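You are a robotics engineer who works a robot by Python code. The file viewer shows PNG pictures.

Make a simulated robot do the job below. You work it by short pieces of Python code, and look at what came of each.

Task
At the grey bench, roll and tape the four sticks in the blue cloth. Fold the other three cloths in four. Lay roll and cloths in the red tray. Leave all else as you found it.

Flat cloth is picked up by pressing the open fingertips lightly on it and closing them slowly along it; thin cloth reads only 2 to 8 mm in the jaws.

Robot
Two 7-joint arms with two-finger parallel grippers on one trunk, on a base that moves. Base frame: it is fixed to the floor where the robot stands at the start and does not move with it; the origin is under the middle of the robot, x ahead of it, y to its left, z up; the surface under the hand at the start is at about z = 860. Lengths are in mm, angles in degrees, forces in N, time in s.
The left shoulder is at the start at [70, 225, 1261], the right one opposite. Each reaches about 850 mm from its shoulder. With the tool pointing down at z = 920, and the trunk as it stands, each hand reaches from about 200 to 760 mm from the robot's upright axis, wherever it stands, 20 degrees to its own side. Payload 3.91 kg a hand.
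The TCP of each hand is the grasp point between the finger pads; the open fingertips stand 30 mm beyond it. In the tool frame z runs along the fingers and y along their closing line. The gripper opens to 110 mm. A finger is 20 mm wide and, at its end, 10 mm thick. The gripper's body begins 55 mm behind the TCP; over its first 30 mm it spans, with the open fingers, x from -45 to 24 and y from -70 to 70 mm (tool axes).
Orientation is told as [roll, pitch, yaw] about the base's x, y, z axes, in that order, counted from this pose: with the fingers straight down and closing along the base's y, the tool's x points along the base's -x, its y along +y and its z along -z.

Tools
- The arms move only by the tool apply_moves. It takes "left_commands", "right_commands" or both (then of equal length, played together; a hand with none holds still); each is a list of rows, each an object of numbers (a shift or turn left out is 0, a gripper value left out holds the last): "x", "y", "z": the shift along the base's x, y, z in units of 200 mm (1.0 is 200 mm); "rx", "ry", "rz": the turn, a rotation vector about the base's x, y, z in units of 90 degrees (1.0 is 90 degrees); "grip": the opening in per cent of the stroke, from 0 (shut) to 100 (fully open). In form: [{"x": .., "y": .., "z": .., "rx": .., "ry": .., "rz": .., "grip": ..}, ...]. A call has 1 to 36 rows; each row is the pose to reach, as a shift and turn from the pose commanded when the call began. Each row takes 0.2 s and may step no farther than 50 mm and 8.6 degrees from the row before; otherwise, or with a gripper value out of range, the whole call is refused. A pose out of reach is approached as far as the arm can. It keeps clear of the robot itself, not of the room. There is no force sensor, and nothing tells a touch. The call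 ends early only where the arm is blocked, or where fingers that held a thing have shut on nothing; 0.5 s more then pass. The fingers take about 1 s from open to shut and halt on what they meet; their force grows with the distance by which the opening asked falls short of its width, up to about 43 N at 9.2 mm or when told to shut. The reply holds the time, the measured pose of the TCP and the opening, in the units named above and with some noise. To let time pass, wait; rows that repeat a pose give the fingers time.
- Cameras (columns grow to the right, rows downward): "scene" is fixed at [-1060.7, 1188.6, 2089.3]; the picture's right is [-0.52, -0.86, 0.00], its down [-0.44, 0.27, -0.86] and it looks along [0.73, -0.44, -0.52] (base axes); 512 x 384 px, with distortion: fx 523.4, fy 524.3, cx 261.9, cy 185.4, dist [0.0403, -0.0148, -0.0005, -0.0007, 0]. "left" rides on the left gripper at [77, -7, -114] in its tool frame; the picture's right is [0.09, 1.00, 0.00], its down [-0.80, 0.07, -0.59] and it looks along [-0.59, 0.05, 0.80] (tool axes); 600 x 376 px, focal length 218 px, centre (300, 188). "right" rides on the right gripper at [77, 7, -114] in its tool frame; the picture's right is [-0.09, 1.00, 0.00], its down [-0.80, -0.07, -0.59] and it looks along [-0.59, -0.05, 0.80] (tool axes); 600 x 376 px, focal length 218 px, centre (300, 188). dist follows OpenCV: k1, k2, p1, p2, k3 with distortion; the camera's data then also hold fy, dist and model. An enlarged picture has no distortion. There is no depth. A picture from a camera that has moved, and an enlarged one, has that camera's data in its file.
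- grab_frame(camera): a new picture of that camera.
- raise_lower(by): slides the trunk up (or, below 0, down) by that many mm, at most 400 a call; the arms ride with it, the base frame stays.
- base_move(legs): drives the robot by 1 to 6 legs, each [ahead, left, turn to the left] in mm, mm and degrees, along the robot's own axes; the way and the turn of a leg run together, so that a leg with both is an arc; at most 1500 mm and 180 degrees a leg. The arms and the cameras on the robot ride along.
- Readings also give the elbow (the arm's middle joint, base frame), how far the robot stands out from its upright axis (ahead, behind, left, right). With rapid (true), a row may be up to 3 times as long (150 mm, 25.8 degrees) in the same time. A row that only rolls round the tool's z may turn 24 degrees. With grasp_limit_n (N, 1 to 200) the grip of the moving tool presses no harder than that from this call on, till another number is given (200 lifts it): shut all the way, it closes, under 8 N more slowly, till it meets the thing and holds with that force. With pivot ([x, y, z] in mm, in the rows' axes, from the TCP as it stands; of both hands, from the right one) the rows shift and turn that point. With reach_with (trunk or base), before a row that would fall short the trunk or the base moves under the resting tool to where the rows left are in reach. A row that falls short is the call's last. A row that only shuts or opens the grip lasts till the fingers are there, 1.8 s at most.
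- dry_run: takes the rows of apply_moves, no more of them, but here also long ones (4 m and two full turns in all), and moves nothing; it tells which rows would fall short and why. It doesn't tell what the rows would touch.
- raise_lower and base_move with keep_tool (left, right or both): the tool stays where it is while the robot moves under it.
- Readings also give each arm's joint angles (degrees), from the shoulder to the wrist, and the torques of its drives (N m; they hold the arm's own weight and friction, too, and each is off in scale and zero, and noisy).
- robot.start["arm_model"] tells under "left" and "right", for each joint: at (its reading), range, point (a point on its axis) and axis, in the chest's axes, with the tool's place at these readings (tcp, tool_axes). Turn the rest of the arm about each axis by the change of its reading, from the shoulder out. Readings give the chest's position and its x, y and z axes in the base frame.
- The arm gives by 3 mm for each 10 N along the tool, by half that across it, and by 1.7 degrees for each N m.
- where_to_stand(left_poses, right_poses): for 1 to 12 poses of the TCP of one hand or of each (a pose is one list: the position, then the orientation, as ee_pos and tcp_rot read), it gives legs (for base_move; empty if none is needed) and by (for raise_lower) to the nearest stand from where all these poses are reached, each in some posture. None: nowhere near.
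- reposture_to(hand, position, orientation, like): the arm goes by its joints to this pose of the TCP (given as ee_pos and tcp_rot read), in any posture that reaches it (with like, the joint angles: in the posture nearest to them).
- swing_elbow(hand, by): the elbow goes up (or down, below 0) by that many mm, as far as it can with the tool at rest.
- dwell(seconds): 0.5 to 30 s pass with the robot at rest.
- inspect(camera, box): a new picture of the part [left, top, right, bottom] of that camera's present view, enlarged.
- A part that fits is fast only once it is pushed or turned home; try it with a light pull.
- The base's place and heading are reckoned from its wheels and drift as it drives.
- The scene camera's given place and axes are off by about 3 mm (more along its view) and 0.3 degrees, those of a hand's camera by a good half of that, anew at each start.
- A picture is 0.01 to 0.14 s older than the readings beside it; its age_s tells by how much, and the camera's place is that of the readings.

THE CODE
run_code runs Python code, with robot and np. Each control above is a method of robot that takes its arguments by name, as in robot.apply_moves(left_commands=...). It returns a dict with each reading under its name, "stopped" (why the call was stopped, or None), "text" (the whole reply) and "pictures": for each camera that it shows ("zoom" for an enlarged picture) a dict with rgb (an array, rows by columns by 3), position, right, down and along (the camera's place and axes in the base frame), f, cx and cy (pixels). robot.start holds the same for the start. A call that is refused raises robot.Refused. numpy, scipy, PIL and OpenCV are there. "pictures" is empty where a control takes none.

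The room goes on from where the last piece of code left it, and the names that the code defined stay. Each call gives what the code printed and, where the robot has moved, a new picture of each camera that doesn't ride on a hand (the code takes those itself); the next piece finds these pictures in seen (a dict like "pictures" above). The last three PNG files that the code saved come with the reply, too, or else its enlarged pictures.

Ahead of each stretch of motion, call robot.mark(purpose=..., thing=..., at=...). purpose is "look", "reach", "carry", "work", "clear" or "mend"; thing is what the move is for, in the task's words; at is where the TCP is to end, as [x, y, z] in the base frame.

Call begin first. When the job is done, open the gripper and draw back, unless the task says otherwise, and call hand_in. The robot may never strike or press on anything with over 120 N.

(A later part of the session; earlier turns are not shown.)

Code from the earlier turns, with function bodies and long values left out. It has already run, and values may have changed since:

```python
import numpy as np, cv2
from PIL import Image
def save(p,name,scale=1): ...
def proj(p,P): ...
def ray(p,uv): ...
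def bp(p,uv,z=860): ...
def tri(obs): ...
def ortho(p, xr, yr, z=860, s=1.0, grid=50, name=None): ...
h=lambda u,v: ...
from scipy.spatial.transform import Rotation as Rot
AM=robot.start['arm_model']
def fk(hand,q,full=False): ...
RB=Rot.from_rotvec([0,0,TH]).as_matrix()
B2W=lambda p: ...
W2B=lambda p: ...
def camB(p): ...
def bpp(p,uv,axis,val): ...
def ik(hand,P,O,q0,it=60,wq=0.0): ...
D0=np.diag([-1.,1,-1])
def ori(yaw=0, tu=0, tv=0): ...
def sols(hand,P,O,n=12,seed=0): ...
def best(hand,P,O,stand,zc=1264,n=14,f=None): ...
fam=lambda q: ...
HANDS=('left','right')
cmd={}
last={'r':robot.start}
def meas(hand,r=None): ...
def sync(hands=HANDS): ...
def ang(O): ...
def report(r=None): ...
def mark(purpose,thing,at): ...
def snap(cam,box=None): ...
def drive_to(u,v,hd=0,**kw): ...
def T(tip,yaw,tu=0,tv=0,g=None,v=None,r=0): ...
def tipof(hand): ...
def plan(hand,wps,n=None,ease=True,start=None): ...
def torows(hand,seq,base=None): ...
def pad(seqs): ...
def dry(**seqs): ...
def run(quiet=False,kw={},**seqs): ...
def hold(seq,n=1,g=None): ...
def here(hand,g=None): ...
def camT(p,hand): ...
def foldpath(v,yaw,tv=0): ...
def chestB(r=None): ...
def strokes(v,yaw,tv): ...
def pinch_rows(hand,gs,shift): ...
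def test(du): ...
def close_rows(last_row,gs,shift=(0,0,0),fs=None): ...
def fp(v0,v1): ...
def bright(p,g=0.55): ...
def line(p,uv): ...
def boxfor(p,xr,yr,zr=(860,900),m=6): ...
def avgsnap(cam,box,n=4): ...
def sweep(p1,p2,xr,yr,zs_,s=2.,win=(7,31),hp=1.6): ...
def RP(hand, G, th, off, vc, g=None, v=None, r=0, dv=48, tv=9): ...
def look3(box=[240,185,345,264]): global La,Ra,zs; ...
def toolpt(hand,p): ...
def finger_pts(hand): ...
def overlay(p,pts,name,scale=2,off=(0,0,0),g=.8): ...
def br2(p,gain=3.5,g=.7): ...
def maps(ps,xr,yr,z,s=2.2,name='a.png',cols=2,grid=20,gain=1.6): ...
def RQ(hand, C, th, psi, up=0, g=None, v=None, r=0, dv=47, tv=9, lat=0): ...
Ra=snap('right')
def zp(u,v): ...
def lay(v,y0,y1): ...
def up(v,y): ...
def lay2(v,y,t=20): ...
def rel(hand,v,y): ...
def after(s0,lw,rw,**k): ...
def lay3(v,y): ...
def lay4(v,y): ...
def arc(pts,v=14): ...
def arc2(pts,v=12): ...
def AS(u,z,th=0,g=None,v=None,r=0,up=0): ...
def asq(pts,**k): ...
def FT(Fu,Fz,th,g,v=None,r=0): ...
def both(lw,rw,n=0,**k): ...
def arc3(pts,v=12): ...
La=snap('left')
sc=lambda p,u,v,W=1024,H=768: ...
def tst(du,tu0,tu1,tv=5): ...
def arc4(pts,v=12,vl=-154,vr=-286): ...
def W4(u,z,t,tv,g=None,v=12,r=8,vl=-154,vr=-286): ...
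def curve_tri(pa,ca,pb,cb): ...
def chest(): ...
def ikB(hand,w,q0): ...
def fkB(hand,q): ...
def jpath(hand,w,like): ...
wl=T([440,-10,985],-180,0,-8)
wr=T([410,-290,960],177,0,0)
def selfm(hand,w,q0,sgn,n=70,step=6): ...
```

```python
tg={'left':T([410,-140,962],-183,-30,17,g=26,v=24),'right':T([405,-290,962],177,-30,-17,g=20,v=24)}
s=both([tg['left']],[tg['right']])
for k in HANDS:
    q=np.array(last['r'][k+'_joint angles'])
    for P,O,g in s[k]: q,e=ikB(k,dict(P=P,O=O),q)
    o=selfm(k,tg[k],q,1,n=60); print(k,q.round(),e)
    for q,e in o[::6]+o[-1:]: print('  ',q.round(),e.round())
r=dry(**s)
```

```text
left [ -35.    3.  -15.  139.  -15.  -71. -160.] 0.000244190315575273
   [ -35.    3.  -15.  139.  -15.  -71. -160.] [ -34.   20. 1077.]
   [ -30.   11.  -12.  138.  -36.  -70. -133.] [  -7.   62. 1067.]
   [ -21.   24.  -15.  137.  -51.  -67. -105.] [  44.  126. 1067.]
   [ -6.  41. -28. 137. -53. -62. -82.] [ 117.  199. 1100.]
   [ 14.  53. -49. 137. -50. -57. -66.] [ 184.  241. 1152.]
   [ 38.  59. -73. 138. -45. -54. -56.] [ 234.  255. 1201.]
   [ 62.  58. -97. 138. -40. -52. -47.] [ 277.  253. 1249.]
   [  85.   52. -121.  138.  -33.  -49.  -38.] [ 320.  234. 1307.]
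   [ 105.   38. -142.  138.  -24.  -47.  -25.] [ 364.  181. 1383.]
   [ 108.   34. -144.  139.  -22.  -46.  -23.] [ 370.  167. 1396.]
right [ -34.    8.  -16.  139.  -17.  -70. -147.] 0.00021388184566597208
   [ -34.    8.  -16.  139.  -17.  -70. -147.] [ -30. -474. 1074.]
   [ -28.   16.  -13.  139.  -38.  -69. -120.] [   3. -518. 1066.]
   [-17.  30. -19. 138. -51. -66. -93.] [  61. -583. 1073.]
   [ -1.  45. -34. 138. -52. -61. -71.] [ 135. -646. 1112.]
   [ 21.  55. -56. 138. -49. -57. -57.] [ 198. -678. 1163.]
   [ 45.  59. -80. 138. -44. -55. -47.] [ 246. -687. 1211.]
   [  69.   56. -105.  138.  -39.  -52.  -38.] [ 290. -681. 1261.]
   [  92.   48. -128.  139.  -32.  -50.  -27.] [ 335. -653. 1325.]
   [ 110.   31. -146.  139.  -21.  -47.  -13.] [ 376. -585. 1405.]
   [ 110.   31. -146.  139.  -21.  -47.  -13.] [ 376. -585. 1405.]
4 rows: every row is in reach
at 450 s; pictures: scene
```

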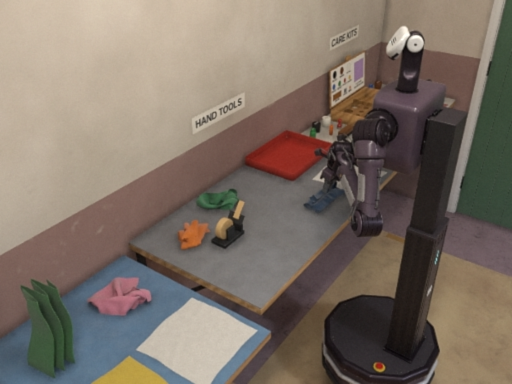

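```python
run(**s); r=last['r']; el={k:W2B(r[k+'_elbow']) for k in HANDS}; print(el)
for k in HANDS:
    q=last['r'][k+'_joint angles']
    if el[k][2]<1300 and q[0]>-29:
        last['r']=robot.swing_elbow(hand=k,by=float(1370-el[k][2]))
report(); r=last['r']; print([ (k,W2B(r[k])) for k in r if 'elbow' in k])
```

```text
t 451.6 stopped None
left [ 396.1 -131.3  986.5] [176.8 -30.1  17.1] err [ 0.4 -0.1 -0.3] w 25.5 q [ -35.    7.  -16.  138.  -15.  -70. -157.]
right [ 391.  -298.3  987.2] [177.1 -30.  -16.8] err [0.3 0.4 0.4] w 19.5 q [ -35.    8.  -15.  139.  -18.  -70. -147.]
stand [  58.1 -215.5] -0.1 chest z 1335.0
{'left': array([ -28.7,   41.3, 1075. ]), 'right': array([ -31.1, -474.5, 1077. ])}
t 451.6 stopped None
left [ 396.1 -131.3  986.5] [176.8 -30.1  17.1] err [ 0.4 -0.1 -0.3] w 25.5 q [ -35.    7.  -16.  138.  -15.  -70. -157.]
right [ 391.  -298.3  987.2] [177.1 -30.  -16.8] err [0.3 0.4 0.4] w 19.5 q [ -35.    8.  -15.  139.  -18.  -70. -147.]
stand [  58.1 -215.5] -0.1 chest z 1335.0
[('left_elbow', array([ -28.7,   41.3, 1075. ])), ('right_elbow', array([ -31.1, -474.5, 1077. ]))]
at 452 s; pictures: scene
```

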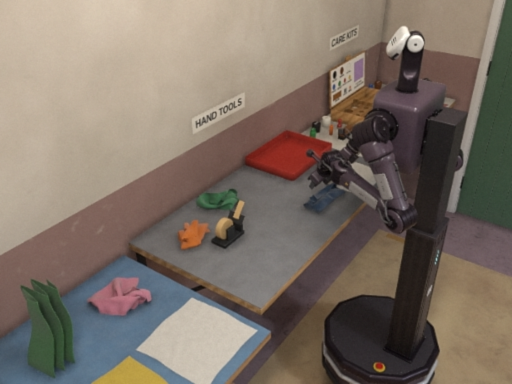

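```python
jpath('left',T([440,-10,985],-180,0,-8),[98,28,-118,102,-63,2,-7])
jpath('left',T([430,-90,985],-180,-20,5),[98,42,-135,132,-37,-38,-25])
jpath('right',T([425,-300,965],177,-10,-5),[98,32,-125,122,-47,-20,-10])
```

```text
left [ 108.   41. -124.  120.  -73.   -0.  -15.] 0.0
0.0 tip [ 408. -142.  960.] [177. -30.  17.] elbow [ -31.   39. 1076.]
0.17 tip [ 444. -296. 1080.] [179. -48.  39.] elbow [  84.   63. 1040.]
0.33 tip [ 378. -396. 1132.] [167. -43.  59.] elbow [ 200.   88. 1053.]
0.5 tip [ 309. -409. 1083.] [132.  -8.  59.] elbow [ 298.  113. 1112.]
0.67 tip [ 311. -328.  993.] [128.   3.  38.] elbow [ 359.  139. 1202.]
0.83 tip [ 377. -179.  949.] [148.   1.  13.] elbow [ 377.  166. 1304.]
1.0 tip [440. -10. 985.] [180.  -0.  -8.] elbow [ 351.  192. 1398.]
left [ 107.   41. -126.  135.  -57.  -27.   -4.] 0.0
0.0 tip [ 408. -142.  960.] [177. -30.  17.] elbow [ -31.   39. 1076.]
0.17 tip [ 443. -284. 1090.] [-178.  -48.   37.] elbow [  83.   63. 1040.]
0.33 tip [ 382. -379. 1157.] [179. -50.  54.] elbow [ 199.   87. 1053.]
0.5 tip [ 312. -403. 1129.] [156. -28.  59.] elbow [ 296.  112. 1110.]
0.67 tip [ 301. -352. 1048.] [146. -13.  46.] elbow [ 358.  139. 1199.]
0.83 tip [ 355. -238.  986.] [157. -15.  26.] elbow [ 377.  165. 1300.]
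1.0 tip [430. -90. 985.] [-180.  -20.    5.] elbow [ 353.  192. 1394.]
right [ 103.   31. -121.  125.  -58.  -14.    2.] 0.0007
0.0 tip [ 403. -292.  960.] [177. -30. -17.] elbow [ -33. -477. 1076.]
0.17 tip [ 442. -146. 1083.] [169. -48. -38.] elbow [  78. -492. 1039.]
0.33 tip [ 385.  -41. 1156.] [171. -50. -57.] elbow [ 191. -507. 1047.]
0.5 tip [ 307.   -3. 1136.] [-161.  -21.  -64.] elbow [ 290. -524. 1097.]
0.67 tip [ 282.  -41. 1052.] [-146.   -1.  -50.] elbow [ 361. -542. 1180.]
0.83 tip [ 334. -148.  975.] [-158.   -3.  -28.] elbow [ 393. -561. 1281.]
1.0 tip [ 425. -300.  965.] [177. -10.  -5.] elbow [ 382. -581. 1383.]
at 452 s; pictures: none, as the robot has not moved
```

```python
def elb():
    r=last['r']; print({k:(W2B(r[k+'_elbow']).round(),np.array(r[k+'_joint angles']).round()) for k in HANDS}, r['time'])
last['r']=robot.swing_elbow(hand='left',by=-20); elb()
o=selfm('left',tg['left'],last['r']['left_joint angles'],1,n=8,step=4); print([e[2].round(1) for q,e in o])
```

```text
{'left': (array([ -11.,   68., 1070.]), array([ -31.,   12.,  -14.,  138.,  -28.,  -69., -139.])), 'right': (array([ -31., -475., 1077.]), array([ -35.,    8.,  -15.,  139.,  -18.,  -70., -147.]))} 452.6
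[np.float64(1068.9), np.float64(1067.9), np.float64(1066.8), np.float64(1066.0), np.float64(1065.2), np.float64(1064.7), np.float64(1064.3), np.float64(1064.2)]
at 453 s; pictures: scene
```

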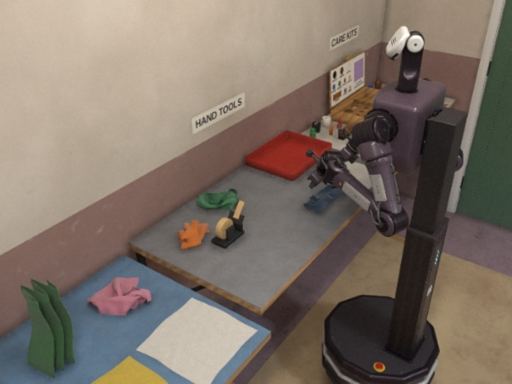

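```python
def dev(hand,qa,qb):
    ts=np.linspace(0,1,11); tips=[]
    for t in ts:
        P,O,pts=fkB(hand,qa+(qb-qa)*t); tips.append(P+30*O[:,2])
    tips=np.array(tips); line=tips[0]+(tips[-1]-tips[0])*ts[:,None]
    return np.linalg.norm(tips-line,axis=1).max().round(),tips[:,2].min().round(),tips[:,1].min().round(),tips[:,1].max().round()
PL={}
for k in HANDS:
    q0=np.array(last['r'][k+'_joint angles']); o=selfm(k,tg[k],q0,1,n=70,step=4); Q=np.array([q for q,e in o])
    qa=Q[np.abs(Q[:,0]-4).argmin()]
    wf=T([440,-10,985],-180,0,-8) if k=='left' else T([420,-285,955],177,-3,-3)
    qb=Q[np.abs(Q[:,0]-60).argmin()]
    qf,e=ikB(k,wf,[90,35,-110,120,-60,-15,-10])
    print(k,qa.round(),qb.round(),qf.round(),e); print(dev(k,q0,qa),dev(k,qa,qb),dev(k,qb,qf),'direct a->f',dev(k,qa,qf))
    PL[k]=(qa,qb,qf,wf)
```

```text
left [  5.  48. -39. 137. -52. -59. -73.] [ 59.  58. -94. 138. -41. -52. -48.] [ 101.   44. -114.  119.  -79.   -3.  -16.] 1.6408215207197274e-05
(np.float64(48.0), np.float64(961.0), np.float64(-182.0), np.float64(-140.0)) (np.float64(34.0), np.float64(962.0), np.float64(-172.0), np.float64(-140.0)) (np.float64(44.0), np.float64(944.0), np.float64(-140.0), np.float64(-10.0)) direct a->f (np.float64(120.0), np.float64(950.0), np.float64(-201.0), np.float64(-10.0))
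right [  4.  49. -39. 138. -51. -60. -67.] [ 59.  58. -94. 138. -41. -53. -42.] [  92.   30. -109.  118.  -70.  -10.   -1.] 0.0003950439476050186
(np.float64(59.0), np.float64(961.0), np.float64(-291.0), np.float64(-240.0)) (np.float64(34.0), np.float64(962.0), np.float64(-290.0), np.float64(-258.0)) (np.float64(36.0), np.float64(944.0), np.float64(-290.0), np.float64(-255.0)) direct a->f (np.float64(121.0), np.float64(951.0), np.float64(-290.0), np.float64(-173.0))
at 453 s; pictures: none, as the robot has not moved
```

```python
def repos(hand,w,like):
    Ob=RB@w['O']; e=Rot.from_matrix(Ob@D0.T).as_euler('xyz',degrees=True)
    last['r']=robot.reposture_to(hand=hand,position=[float(x) for x in B2W(w['P'])],orientation=[float(x) for x in e],like=[float(x) for x in like])
    cmd[hand]=(w['P'],w['O']); print(hand,last['r']['stopped'],last['r']['time'],np.array(last['r'][hand+'_joint angles']).round(),meas(hand)[0]-w['P'])
mark('mend','arm posture',[440,-14,1015])
qa,qb,qf,wf=PL['left']
repos('left',tg['left'],qa); repos('left',tg['left'],qb); repos('left',wf,qf)
mark('reach','hem of the blue cloth',[418,-286,985])
qa,qb,qf,wf=PL['right']
repos('right',tg['right'],qa); repos('right',wf,qf)
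report(); look3([298,172,358,217])
```

```text
left None 455.1 [  3.  49. -39. 138. -49. -60. -76.] [-0.2  0.1 -0. ]
left None 457.5 [ 57.  58. -92. 138. -41. -53. -49.] [-0.   0.1 -0.1]
left None 460.0 [ 103.   43. -117.  120.  -77.   -3.  -15.] [ 0.1  0.3 -0.6]
right None 462.2 [  4.  51. -40. 138. -49. -60. -68.] [0.4 0.8 1.8]
right None 466.4 [  92.   30. -110.  119.  -69.  -11.   -0.] [0.  0.5 0.2]
t 466.4 stopped None
left [ 440.2  -14.1 1013.9] [179.8   0.1  -7.7] err [ 0.2  0.1 -0.8] w 25.5 q [ 103.   43. -117.  120.  -77.   -3.  -15.]
right [ 418.4 -286.1  985.1] [177.1  -3.3  -2.9] err [0.  0.5 0.2] w 19.5 q [  92.   30. -110.  119.  -69.  -11.   -0.]
stand [  58.  -215.5] -0.1 chest z 1335.3
at 466 s; pictures: scene, a.png, b.png, c.png
```

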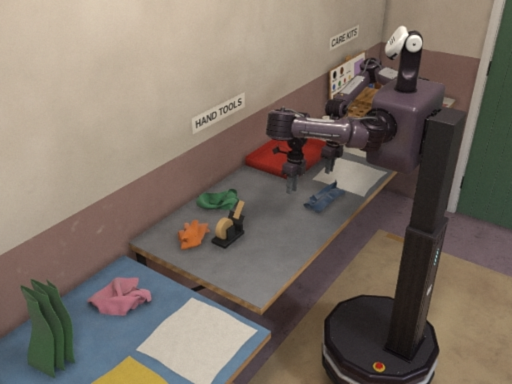

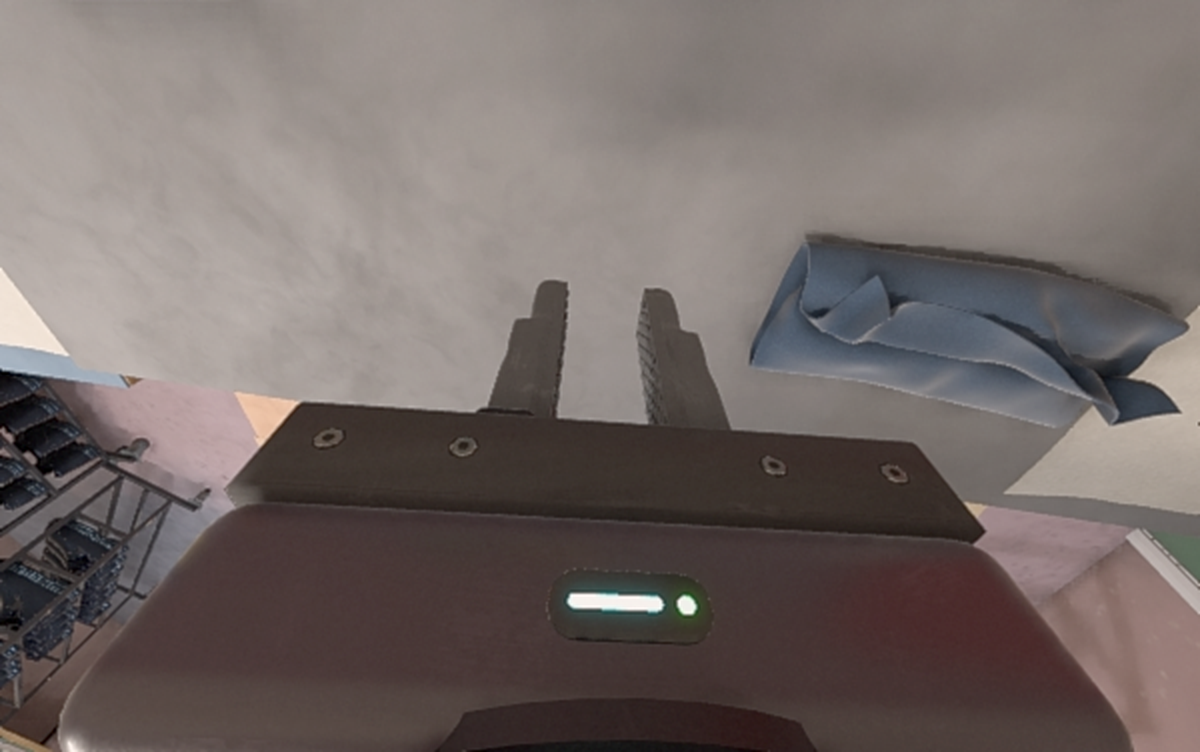

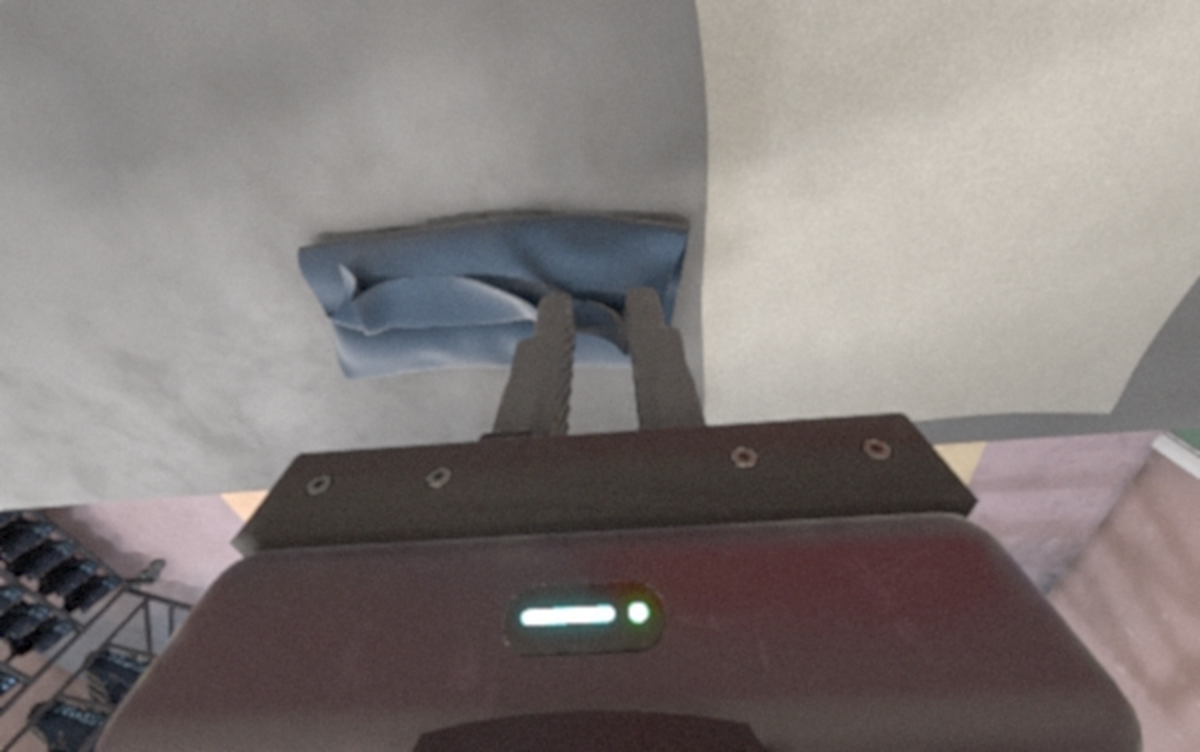

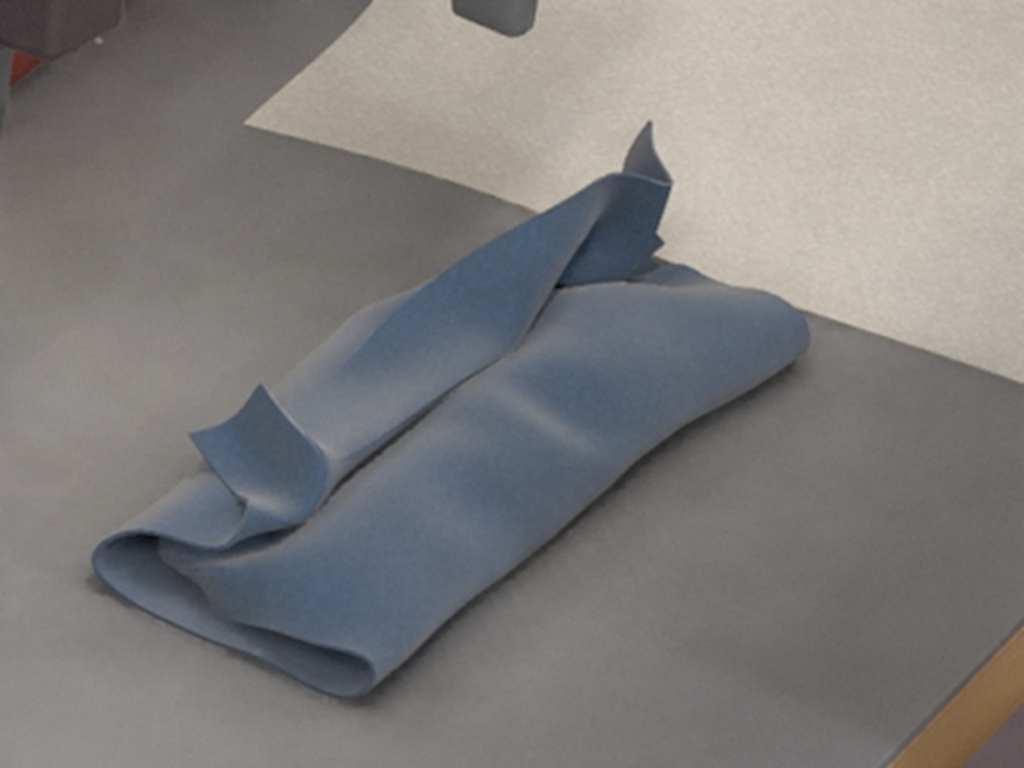

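```python
mark('work','hem of the blue cloth',[374,-272,924])
s=plan('right',[T([419,-278,915],177,0,0,g=20,v=20,r=8),T([415,-277,895],177,0,0,g=20,v=12,r=6),T([374,-272,894],177,0,0,g=20,v=10)])
r=dry(right=s)
if 'every row' in r['text']:
    run(right=s)
    look3([298,172,358,217])
```

```text
9 rows: every row is in reach
t 468.6 stopped None
left [ 440.2  -13.9 1013.8] [179.8   0.1  -7.7] err [ 0.2  0.3 -0.9] w 25.5 q [ 103.   43. -117.  120.  -77.   -3.  -15.]
right [ 373.7 -271.9  923.9] [177.1  -0.1   0.2] err [-0.3  0.1 -0.1] w 19.5 q [  84.   22. -114.  115.  -68.  -17.    4.]
stand [  58.  -215.5] -0.1 chest z 1335.3
at 469 s; pictures: scene, a.png, b.png, c.png
```

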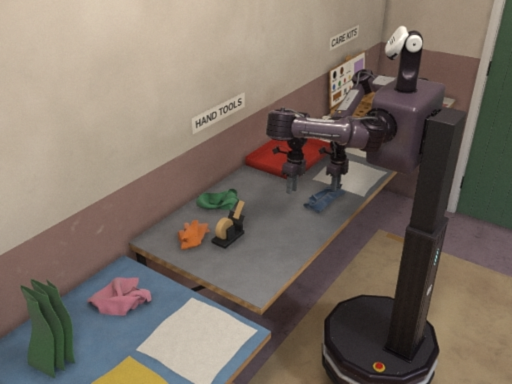

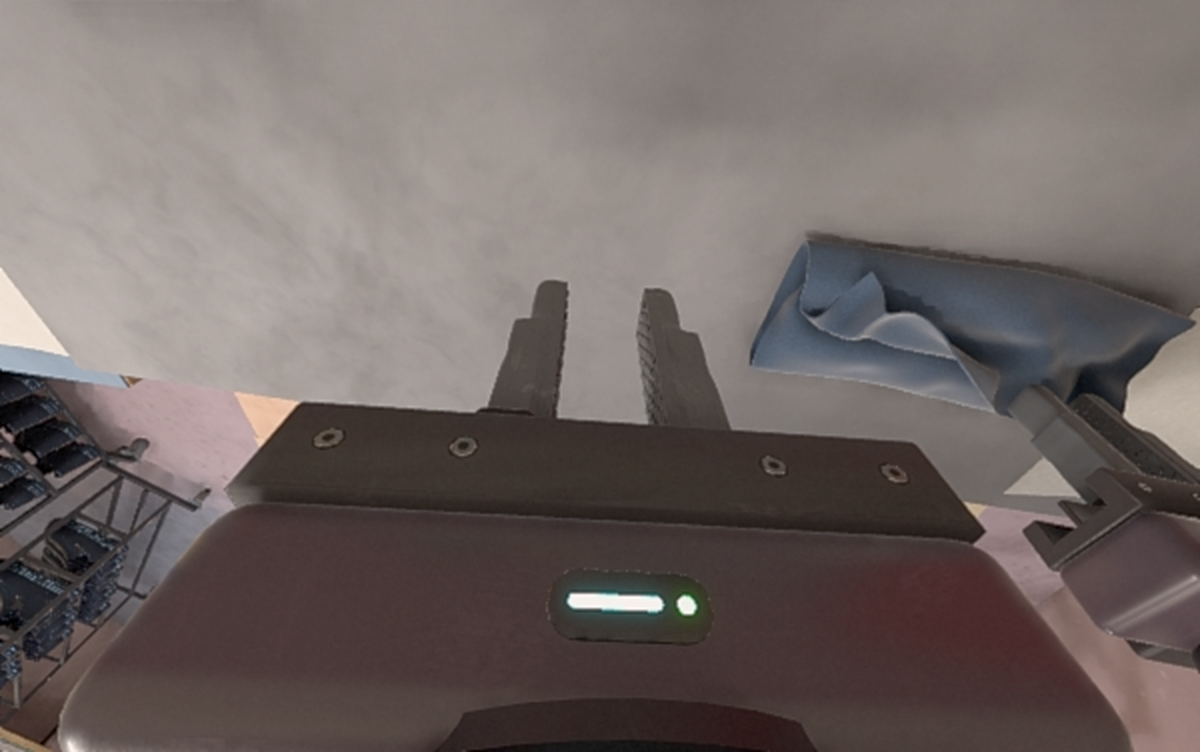

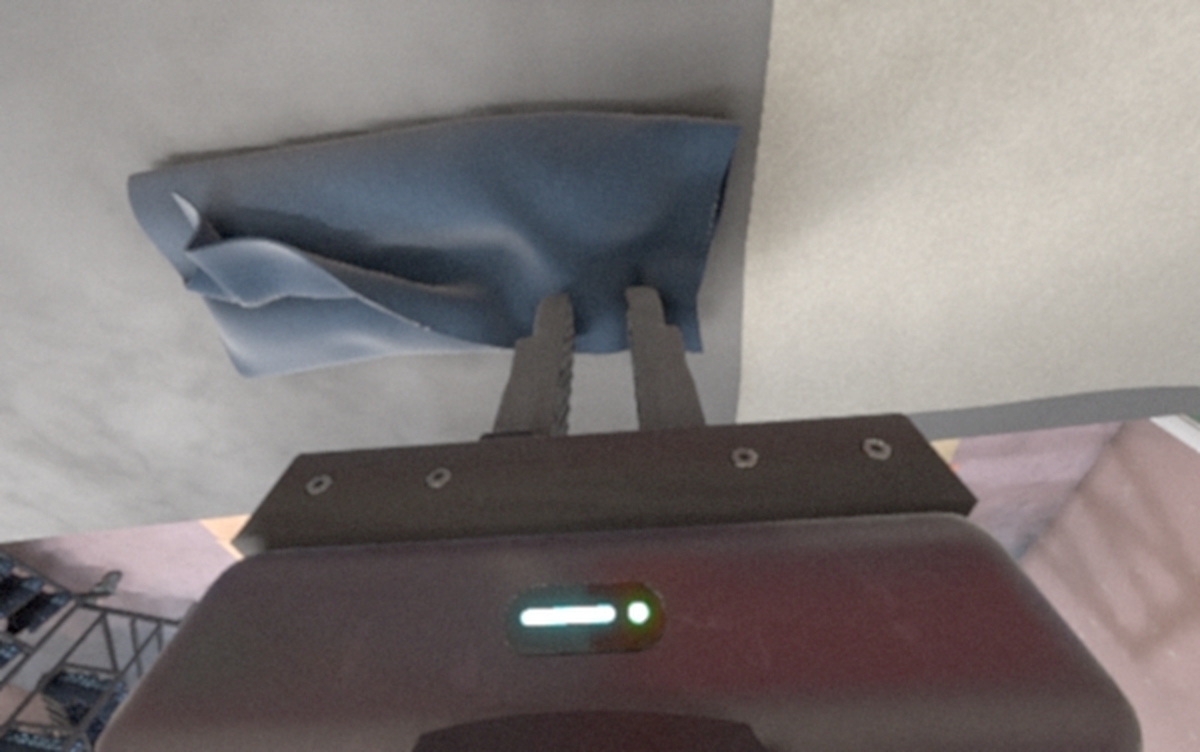

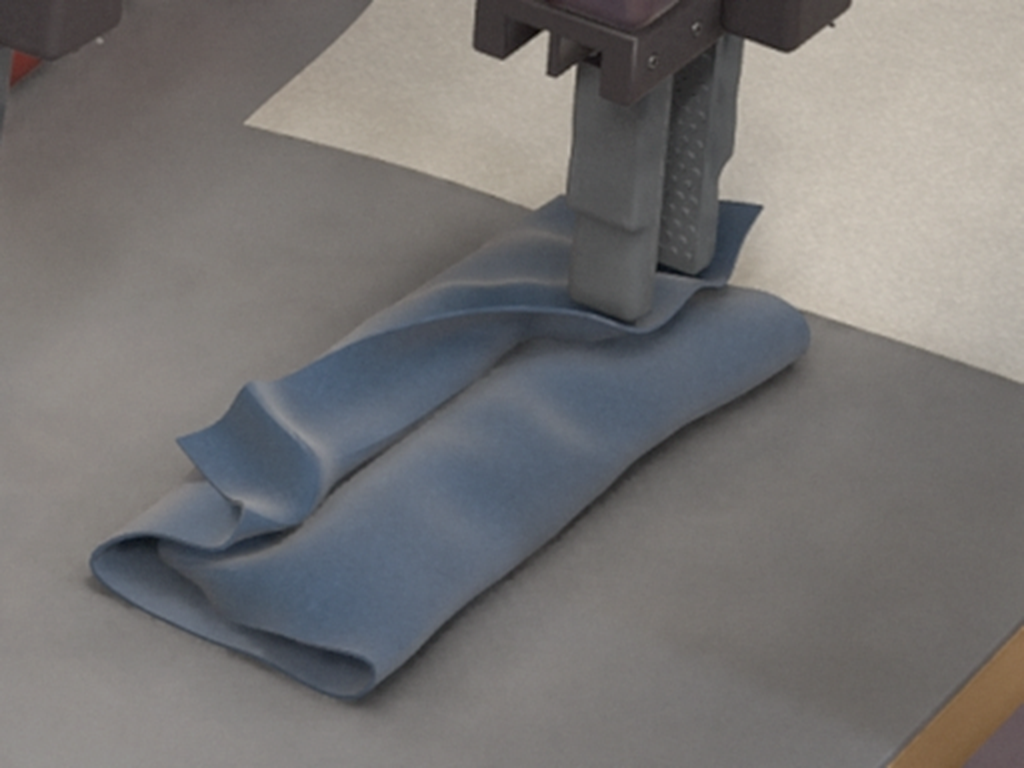

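```python
mark('work','hem of the blue cloth',[384,-150,922])
s=both([T([455,25,988],-180,0,-12,g=26,v=20)],[T([381,-235,893.5],177,0,0,g=20,v=14,r=10),T([385,-180,893],177,0,0,g=20,v=14,r=10),T([384,-148,892],177,0,0,g=20,v=12)])
r=dry(**s)
if 'every row' in r['text']:
    run(**s)
    look3([298,172,358,217])
```

```text
11 rows: every row is in reach
t 471.7 stopped None
left [ 455.    19.  1016.9] [179.8   0.1 -11.7] err [ 0.   0.2 -0.4] w 25.5 q [ 107.   43. -123.  118.  -77.   -2.  -18.]
right [ 384.  -147.4  921.7] [177.1  -0.1   0.2] err [-0.   0.6 -0.3] w 19.5 q [  81.   -1. -110.   95.  -71.  -11.    9.]
stand [  58.  -215.5] -0.1 chest z 1334.6
at 472 s; pictures: scene, a.png, b.png, c.png
```

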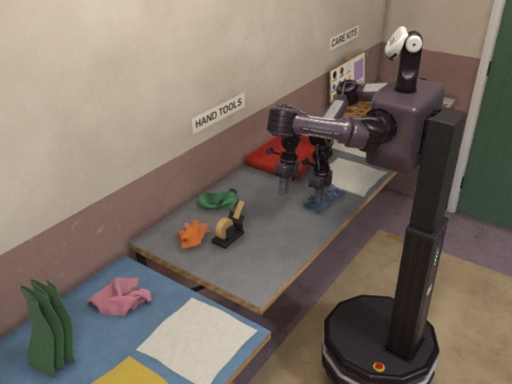

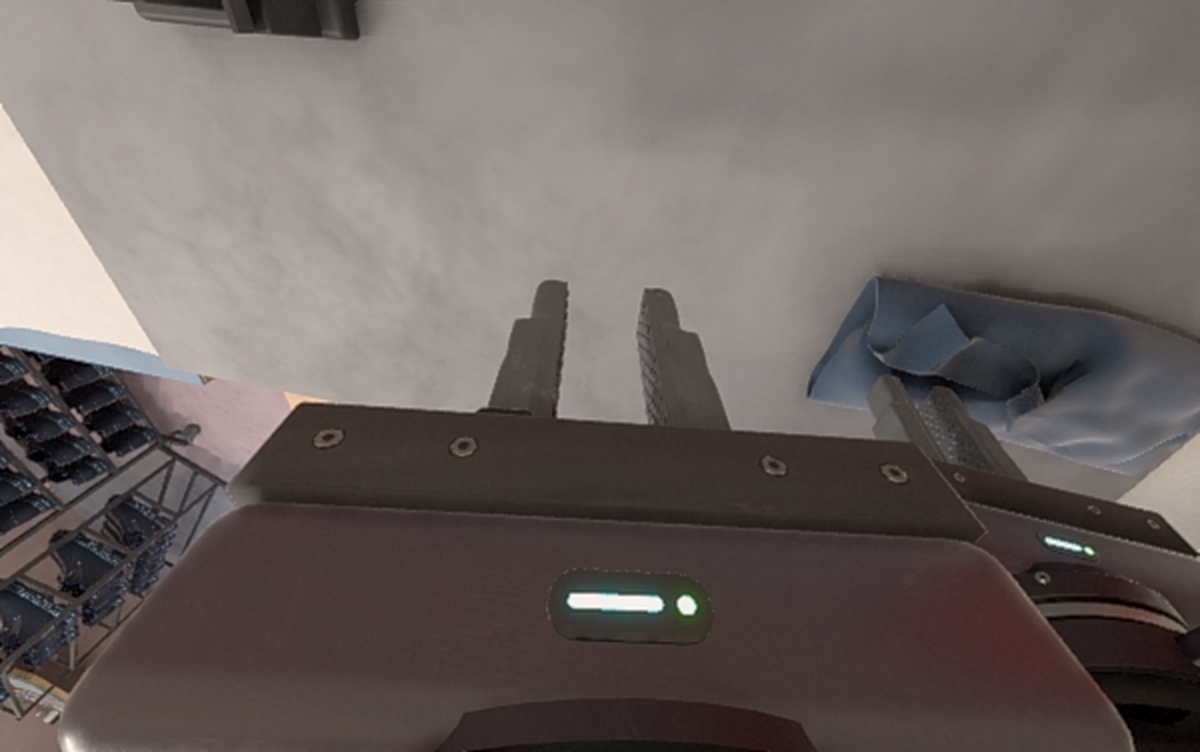

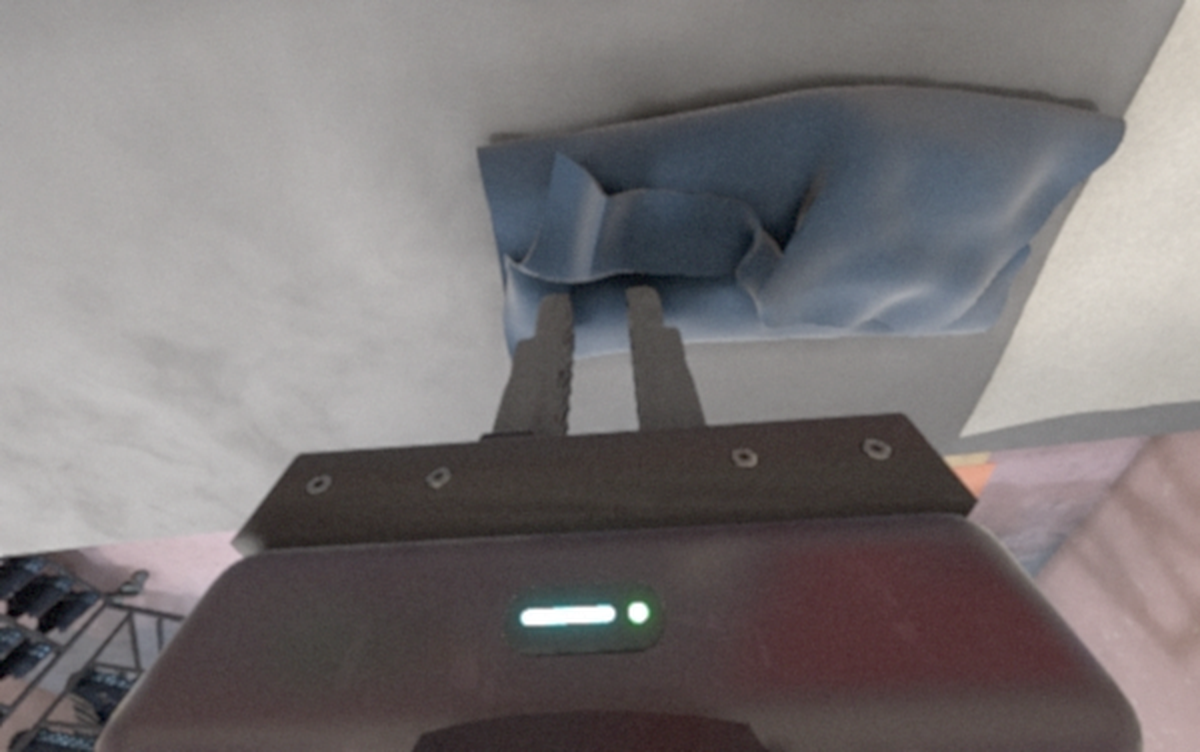

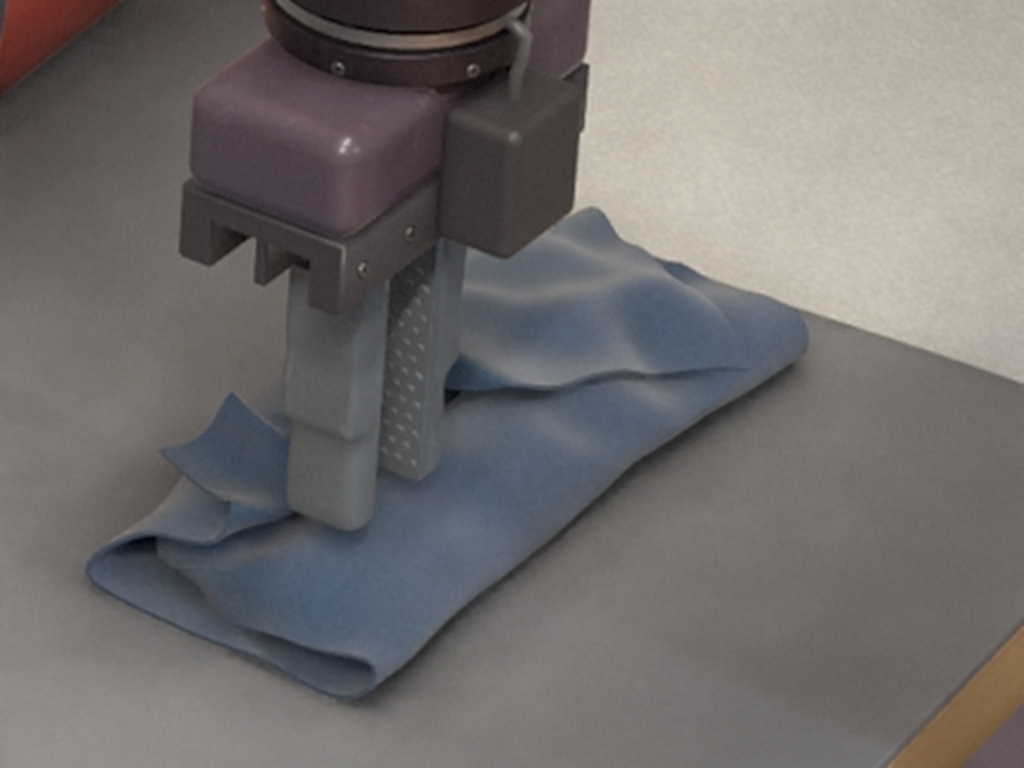

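```python
maps([La,Ra],[330,470],[-350,-90],z=890,s=4,name='b.png',cols=1,grid=20,gain=2.0)
print(tri([(La,h(945,303)),(Ra,h(556,152))]),tri([(La,h(972,338)),(Ra,h(607,196))]),tri([(La,h(1006,402)),(Ra,h(737,275))]))
mark('work','hem of the blue cloth',[412,-243,920])
s=plan('right',[T([378,-160,918],175,0,0,g=16,v=18,r=10),T([398,-225,930],165,0,0,g=16,v=26,r=14),T([413,-245,908],157,0,0,g=16,v=16,r=8),T([412,-243,890],155,0,0,g=16,v=10)])
r=dry(right=s)
if 'every row' in r['text']:
    run(right=s)
    La=snap('left'); Ra=snap('right'); zs=snap('scene',[298,172,358,217])
    Image.fromarray(bright(Ra,.7)).resize((1200,752),Image.LANCZOS).save('a.png'); Image.fromarray(bright(zs,.8)).resize((1024,768),Image.LANCZOS).save('c.png')
```

```text
(array([ 440.3, -141.6,  889.1]), [array([-1.2,  1.3]), array([ 0.4, -3.1])]) (array([ 429. , -155.3,  902.1]), [array([-1.2,  1.5]), array([ 0.4, -3.2])]) (array([ 395.4, -194.4,  898.9]), [array([ 0.1, -0.3]), array([-0. ,  0.5])])
9 rows: every row is in reach
t 474.0 stopped None
left [ 455.    18.7 1017. ] [179.8   0.1 -11.7] err [ 0.  -0.1 -0.3] w 25.5 q [ 108.   43. -123.  118.  -77.   -2.  -18.]
right [ 411.8 -243.   919.4] [155.3   0.3  -0.1] err [-0.2 -0.  -0.6] w 16.5 q [  84.   17. -113.  105.  -67.  -12.   22.]
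stand [  58.  -215.5] -0.1 chest z 1334.5
at 474 s; pictures: scene, b.png, a.png, c.png
```

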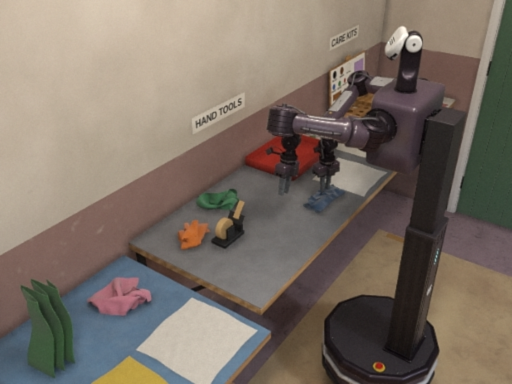

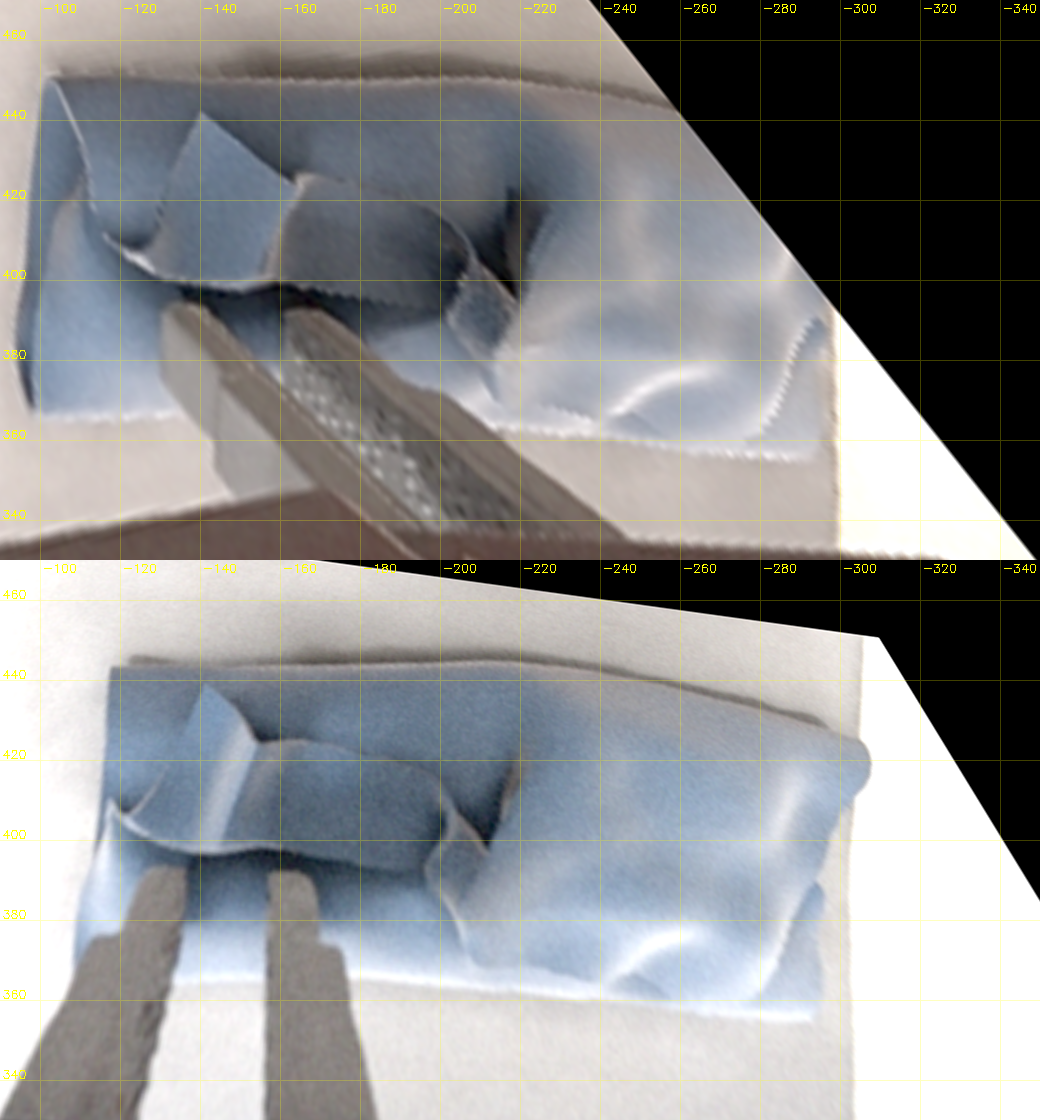

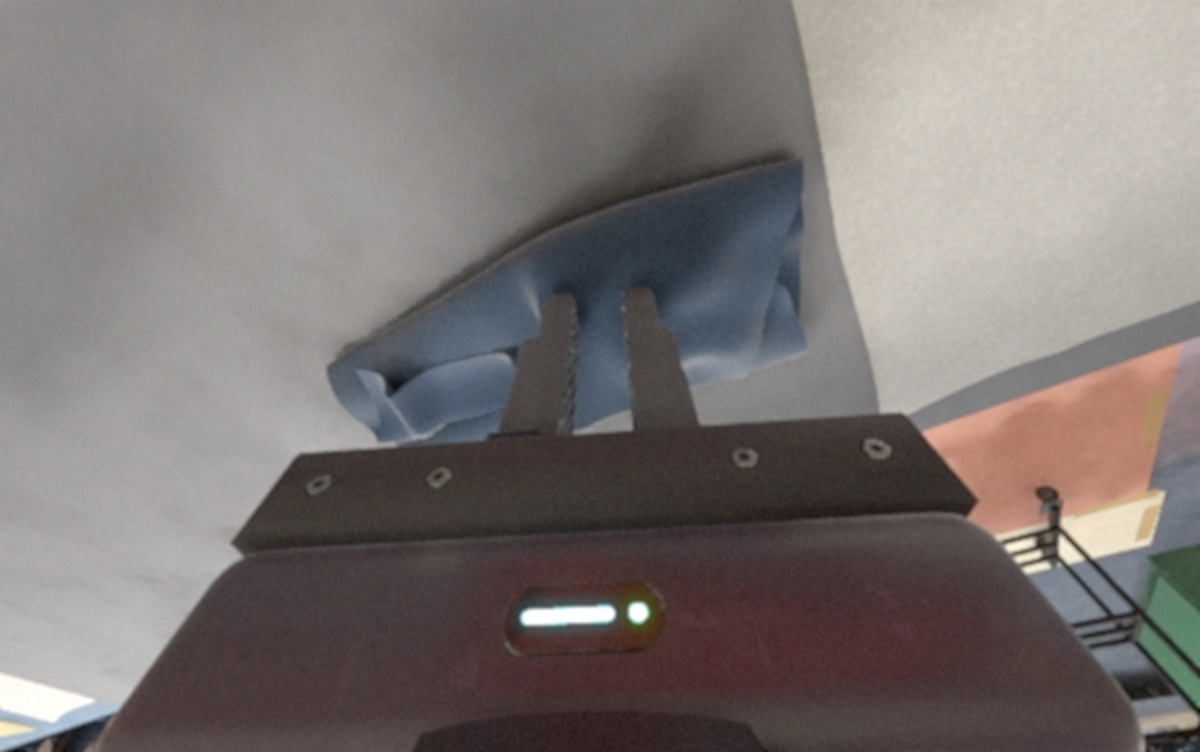

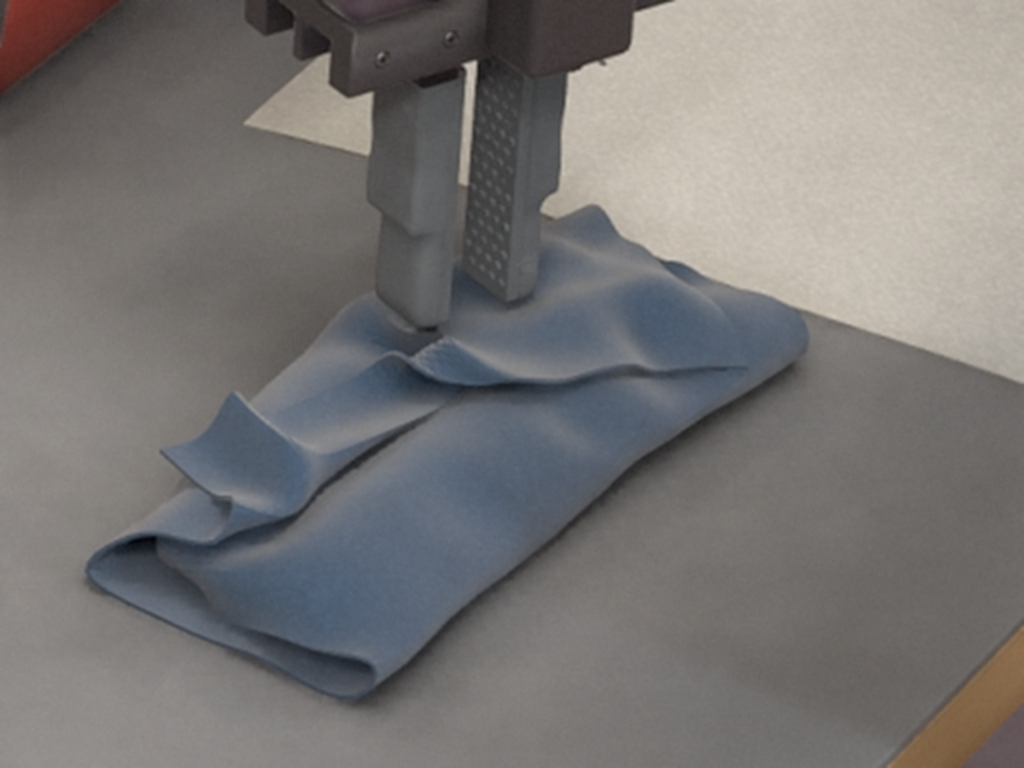

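```python
mark('work','hem of the blue cloth',[378,-158,921])
s=plan('right',[T([410,-215,888.5],155,0,0,g=16,v=9,r=10),T([403,-180,889.5],155,0,0,g=16,v=9,r=10)])
run(right=s)
look3([298,172,358,217])
```

```text
t 475.9 stopped None
left [ 455.1   19.1 1016.9] [179.8   0.1 -11.7] err [ 0.1  0.3 -0.4] w 25.5 q [ 107.   43. -123.  118.  -77.   -2.  -18.]
right [ 403.4 -179.6  919.7] [155.3   0.2   0. ] err [0.4 0.4 0.2] w 16.5 q [  82.    6. -110.   98.  -70.  -11.   26.]
stand [  58.  -215.5] -0.1 chest z 1334.5
at 476 s; pictures: scene, a.png, b.png, c.png
```

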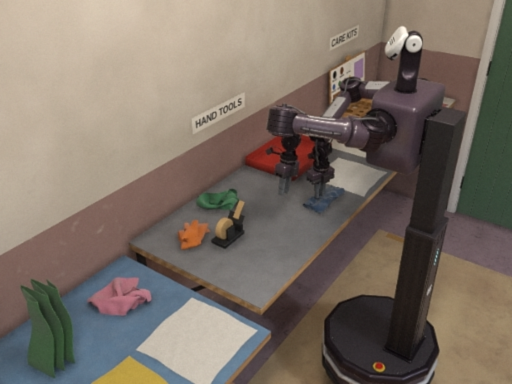

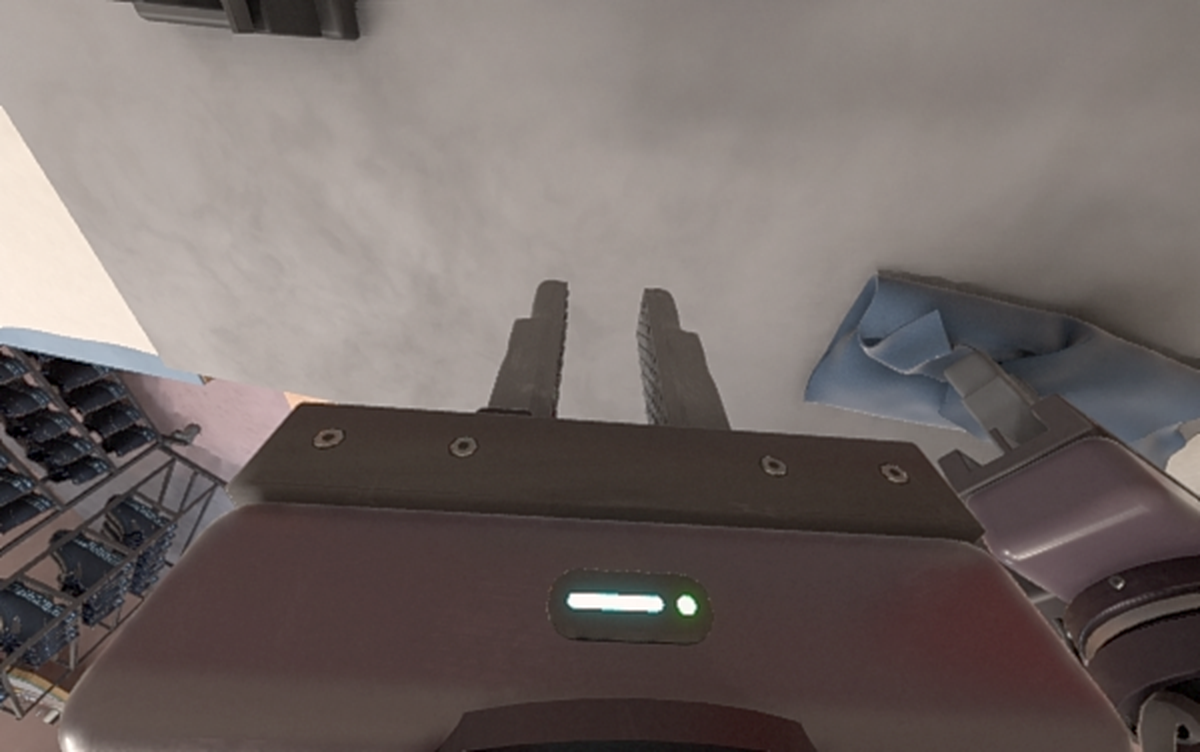

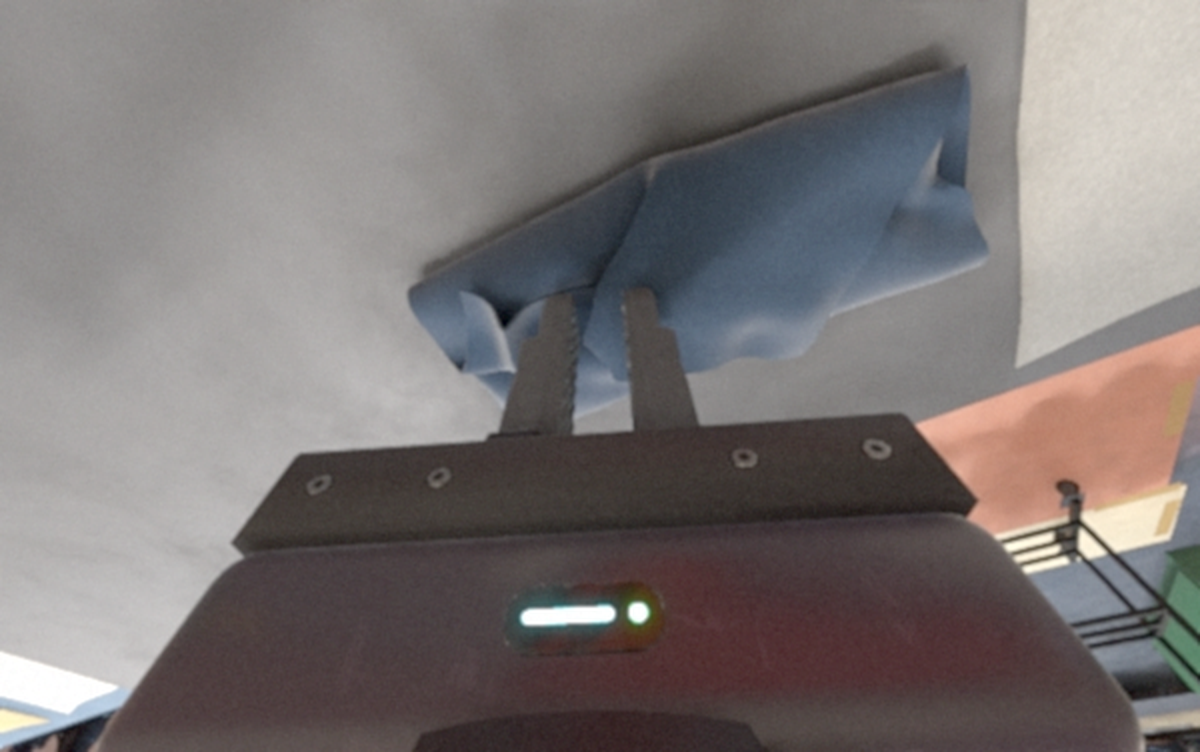

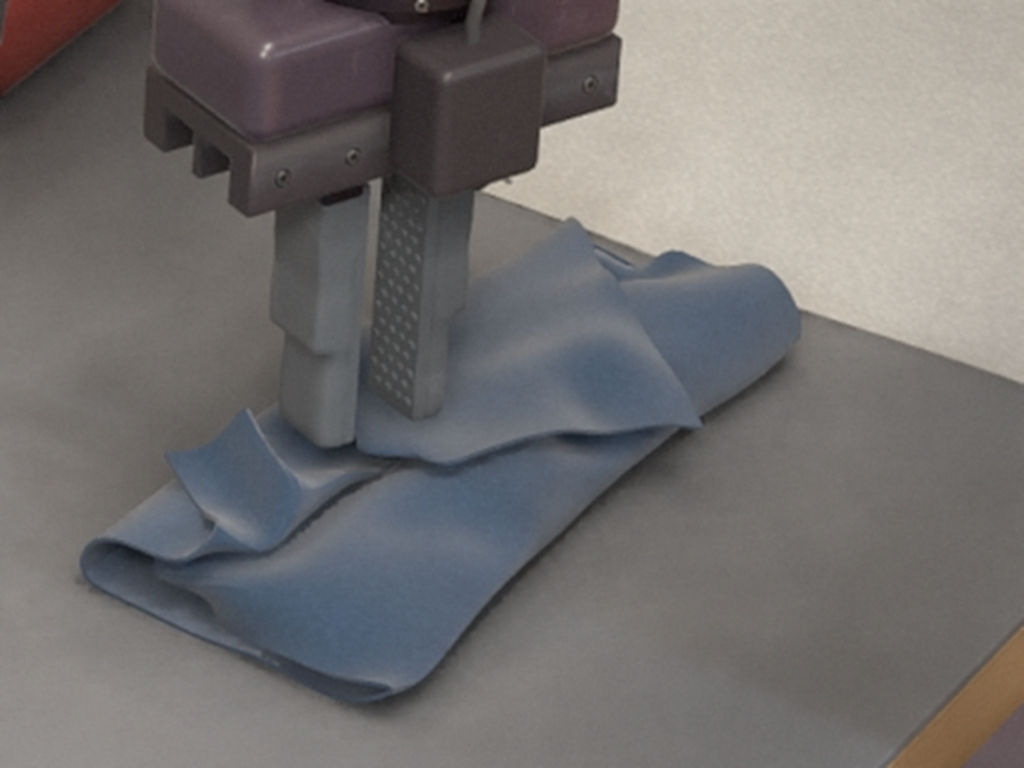

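```python
mark('mend','far flap of the blue cloth',[408,-232,919])
s=plan('right',[T([408,-208,888.5],155,0,0,g=16,v=9,r=10),T([408,-232,888],160,0,0,g=16,v=9,r=10)])
run(right=s)
look3([298,172,358,217])
```

```text
t 478.0 stopped None
left [ 455.1   18.6 1017. ] [179.8   0.1 -11.7] err [ 0.1 -0.2 -0.3] w 25.5 q [ 107.   43. -123.  118.  -77.   -2.  -18.]
right [ 408.  -231.4  917.7] [159.8   0.3   0.1] err [ 0.   0.6 -0.3] w 16.5 q [  84.   14. -114.  104.  -67.  -12.   19.]
stand [  58.  -215.5] -0.1 chest z 1335.7
at 479 s; pictures: scene, a.png, b.png, c.png
```

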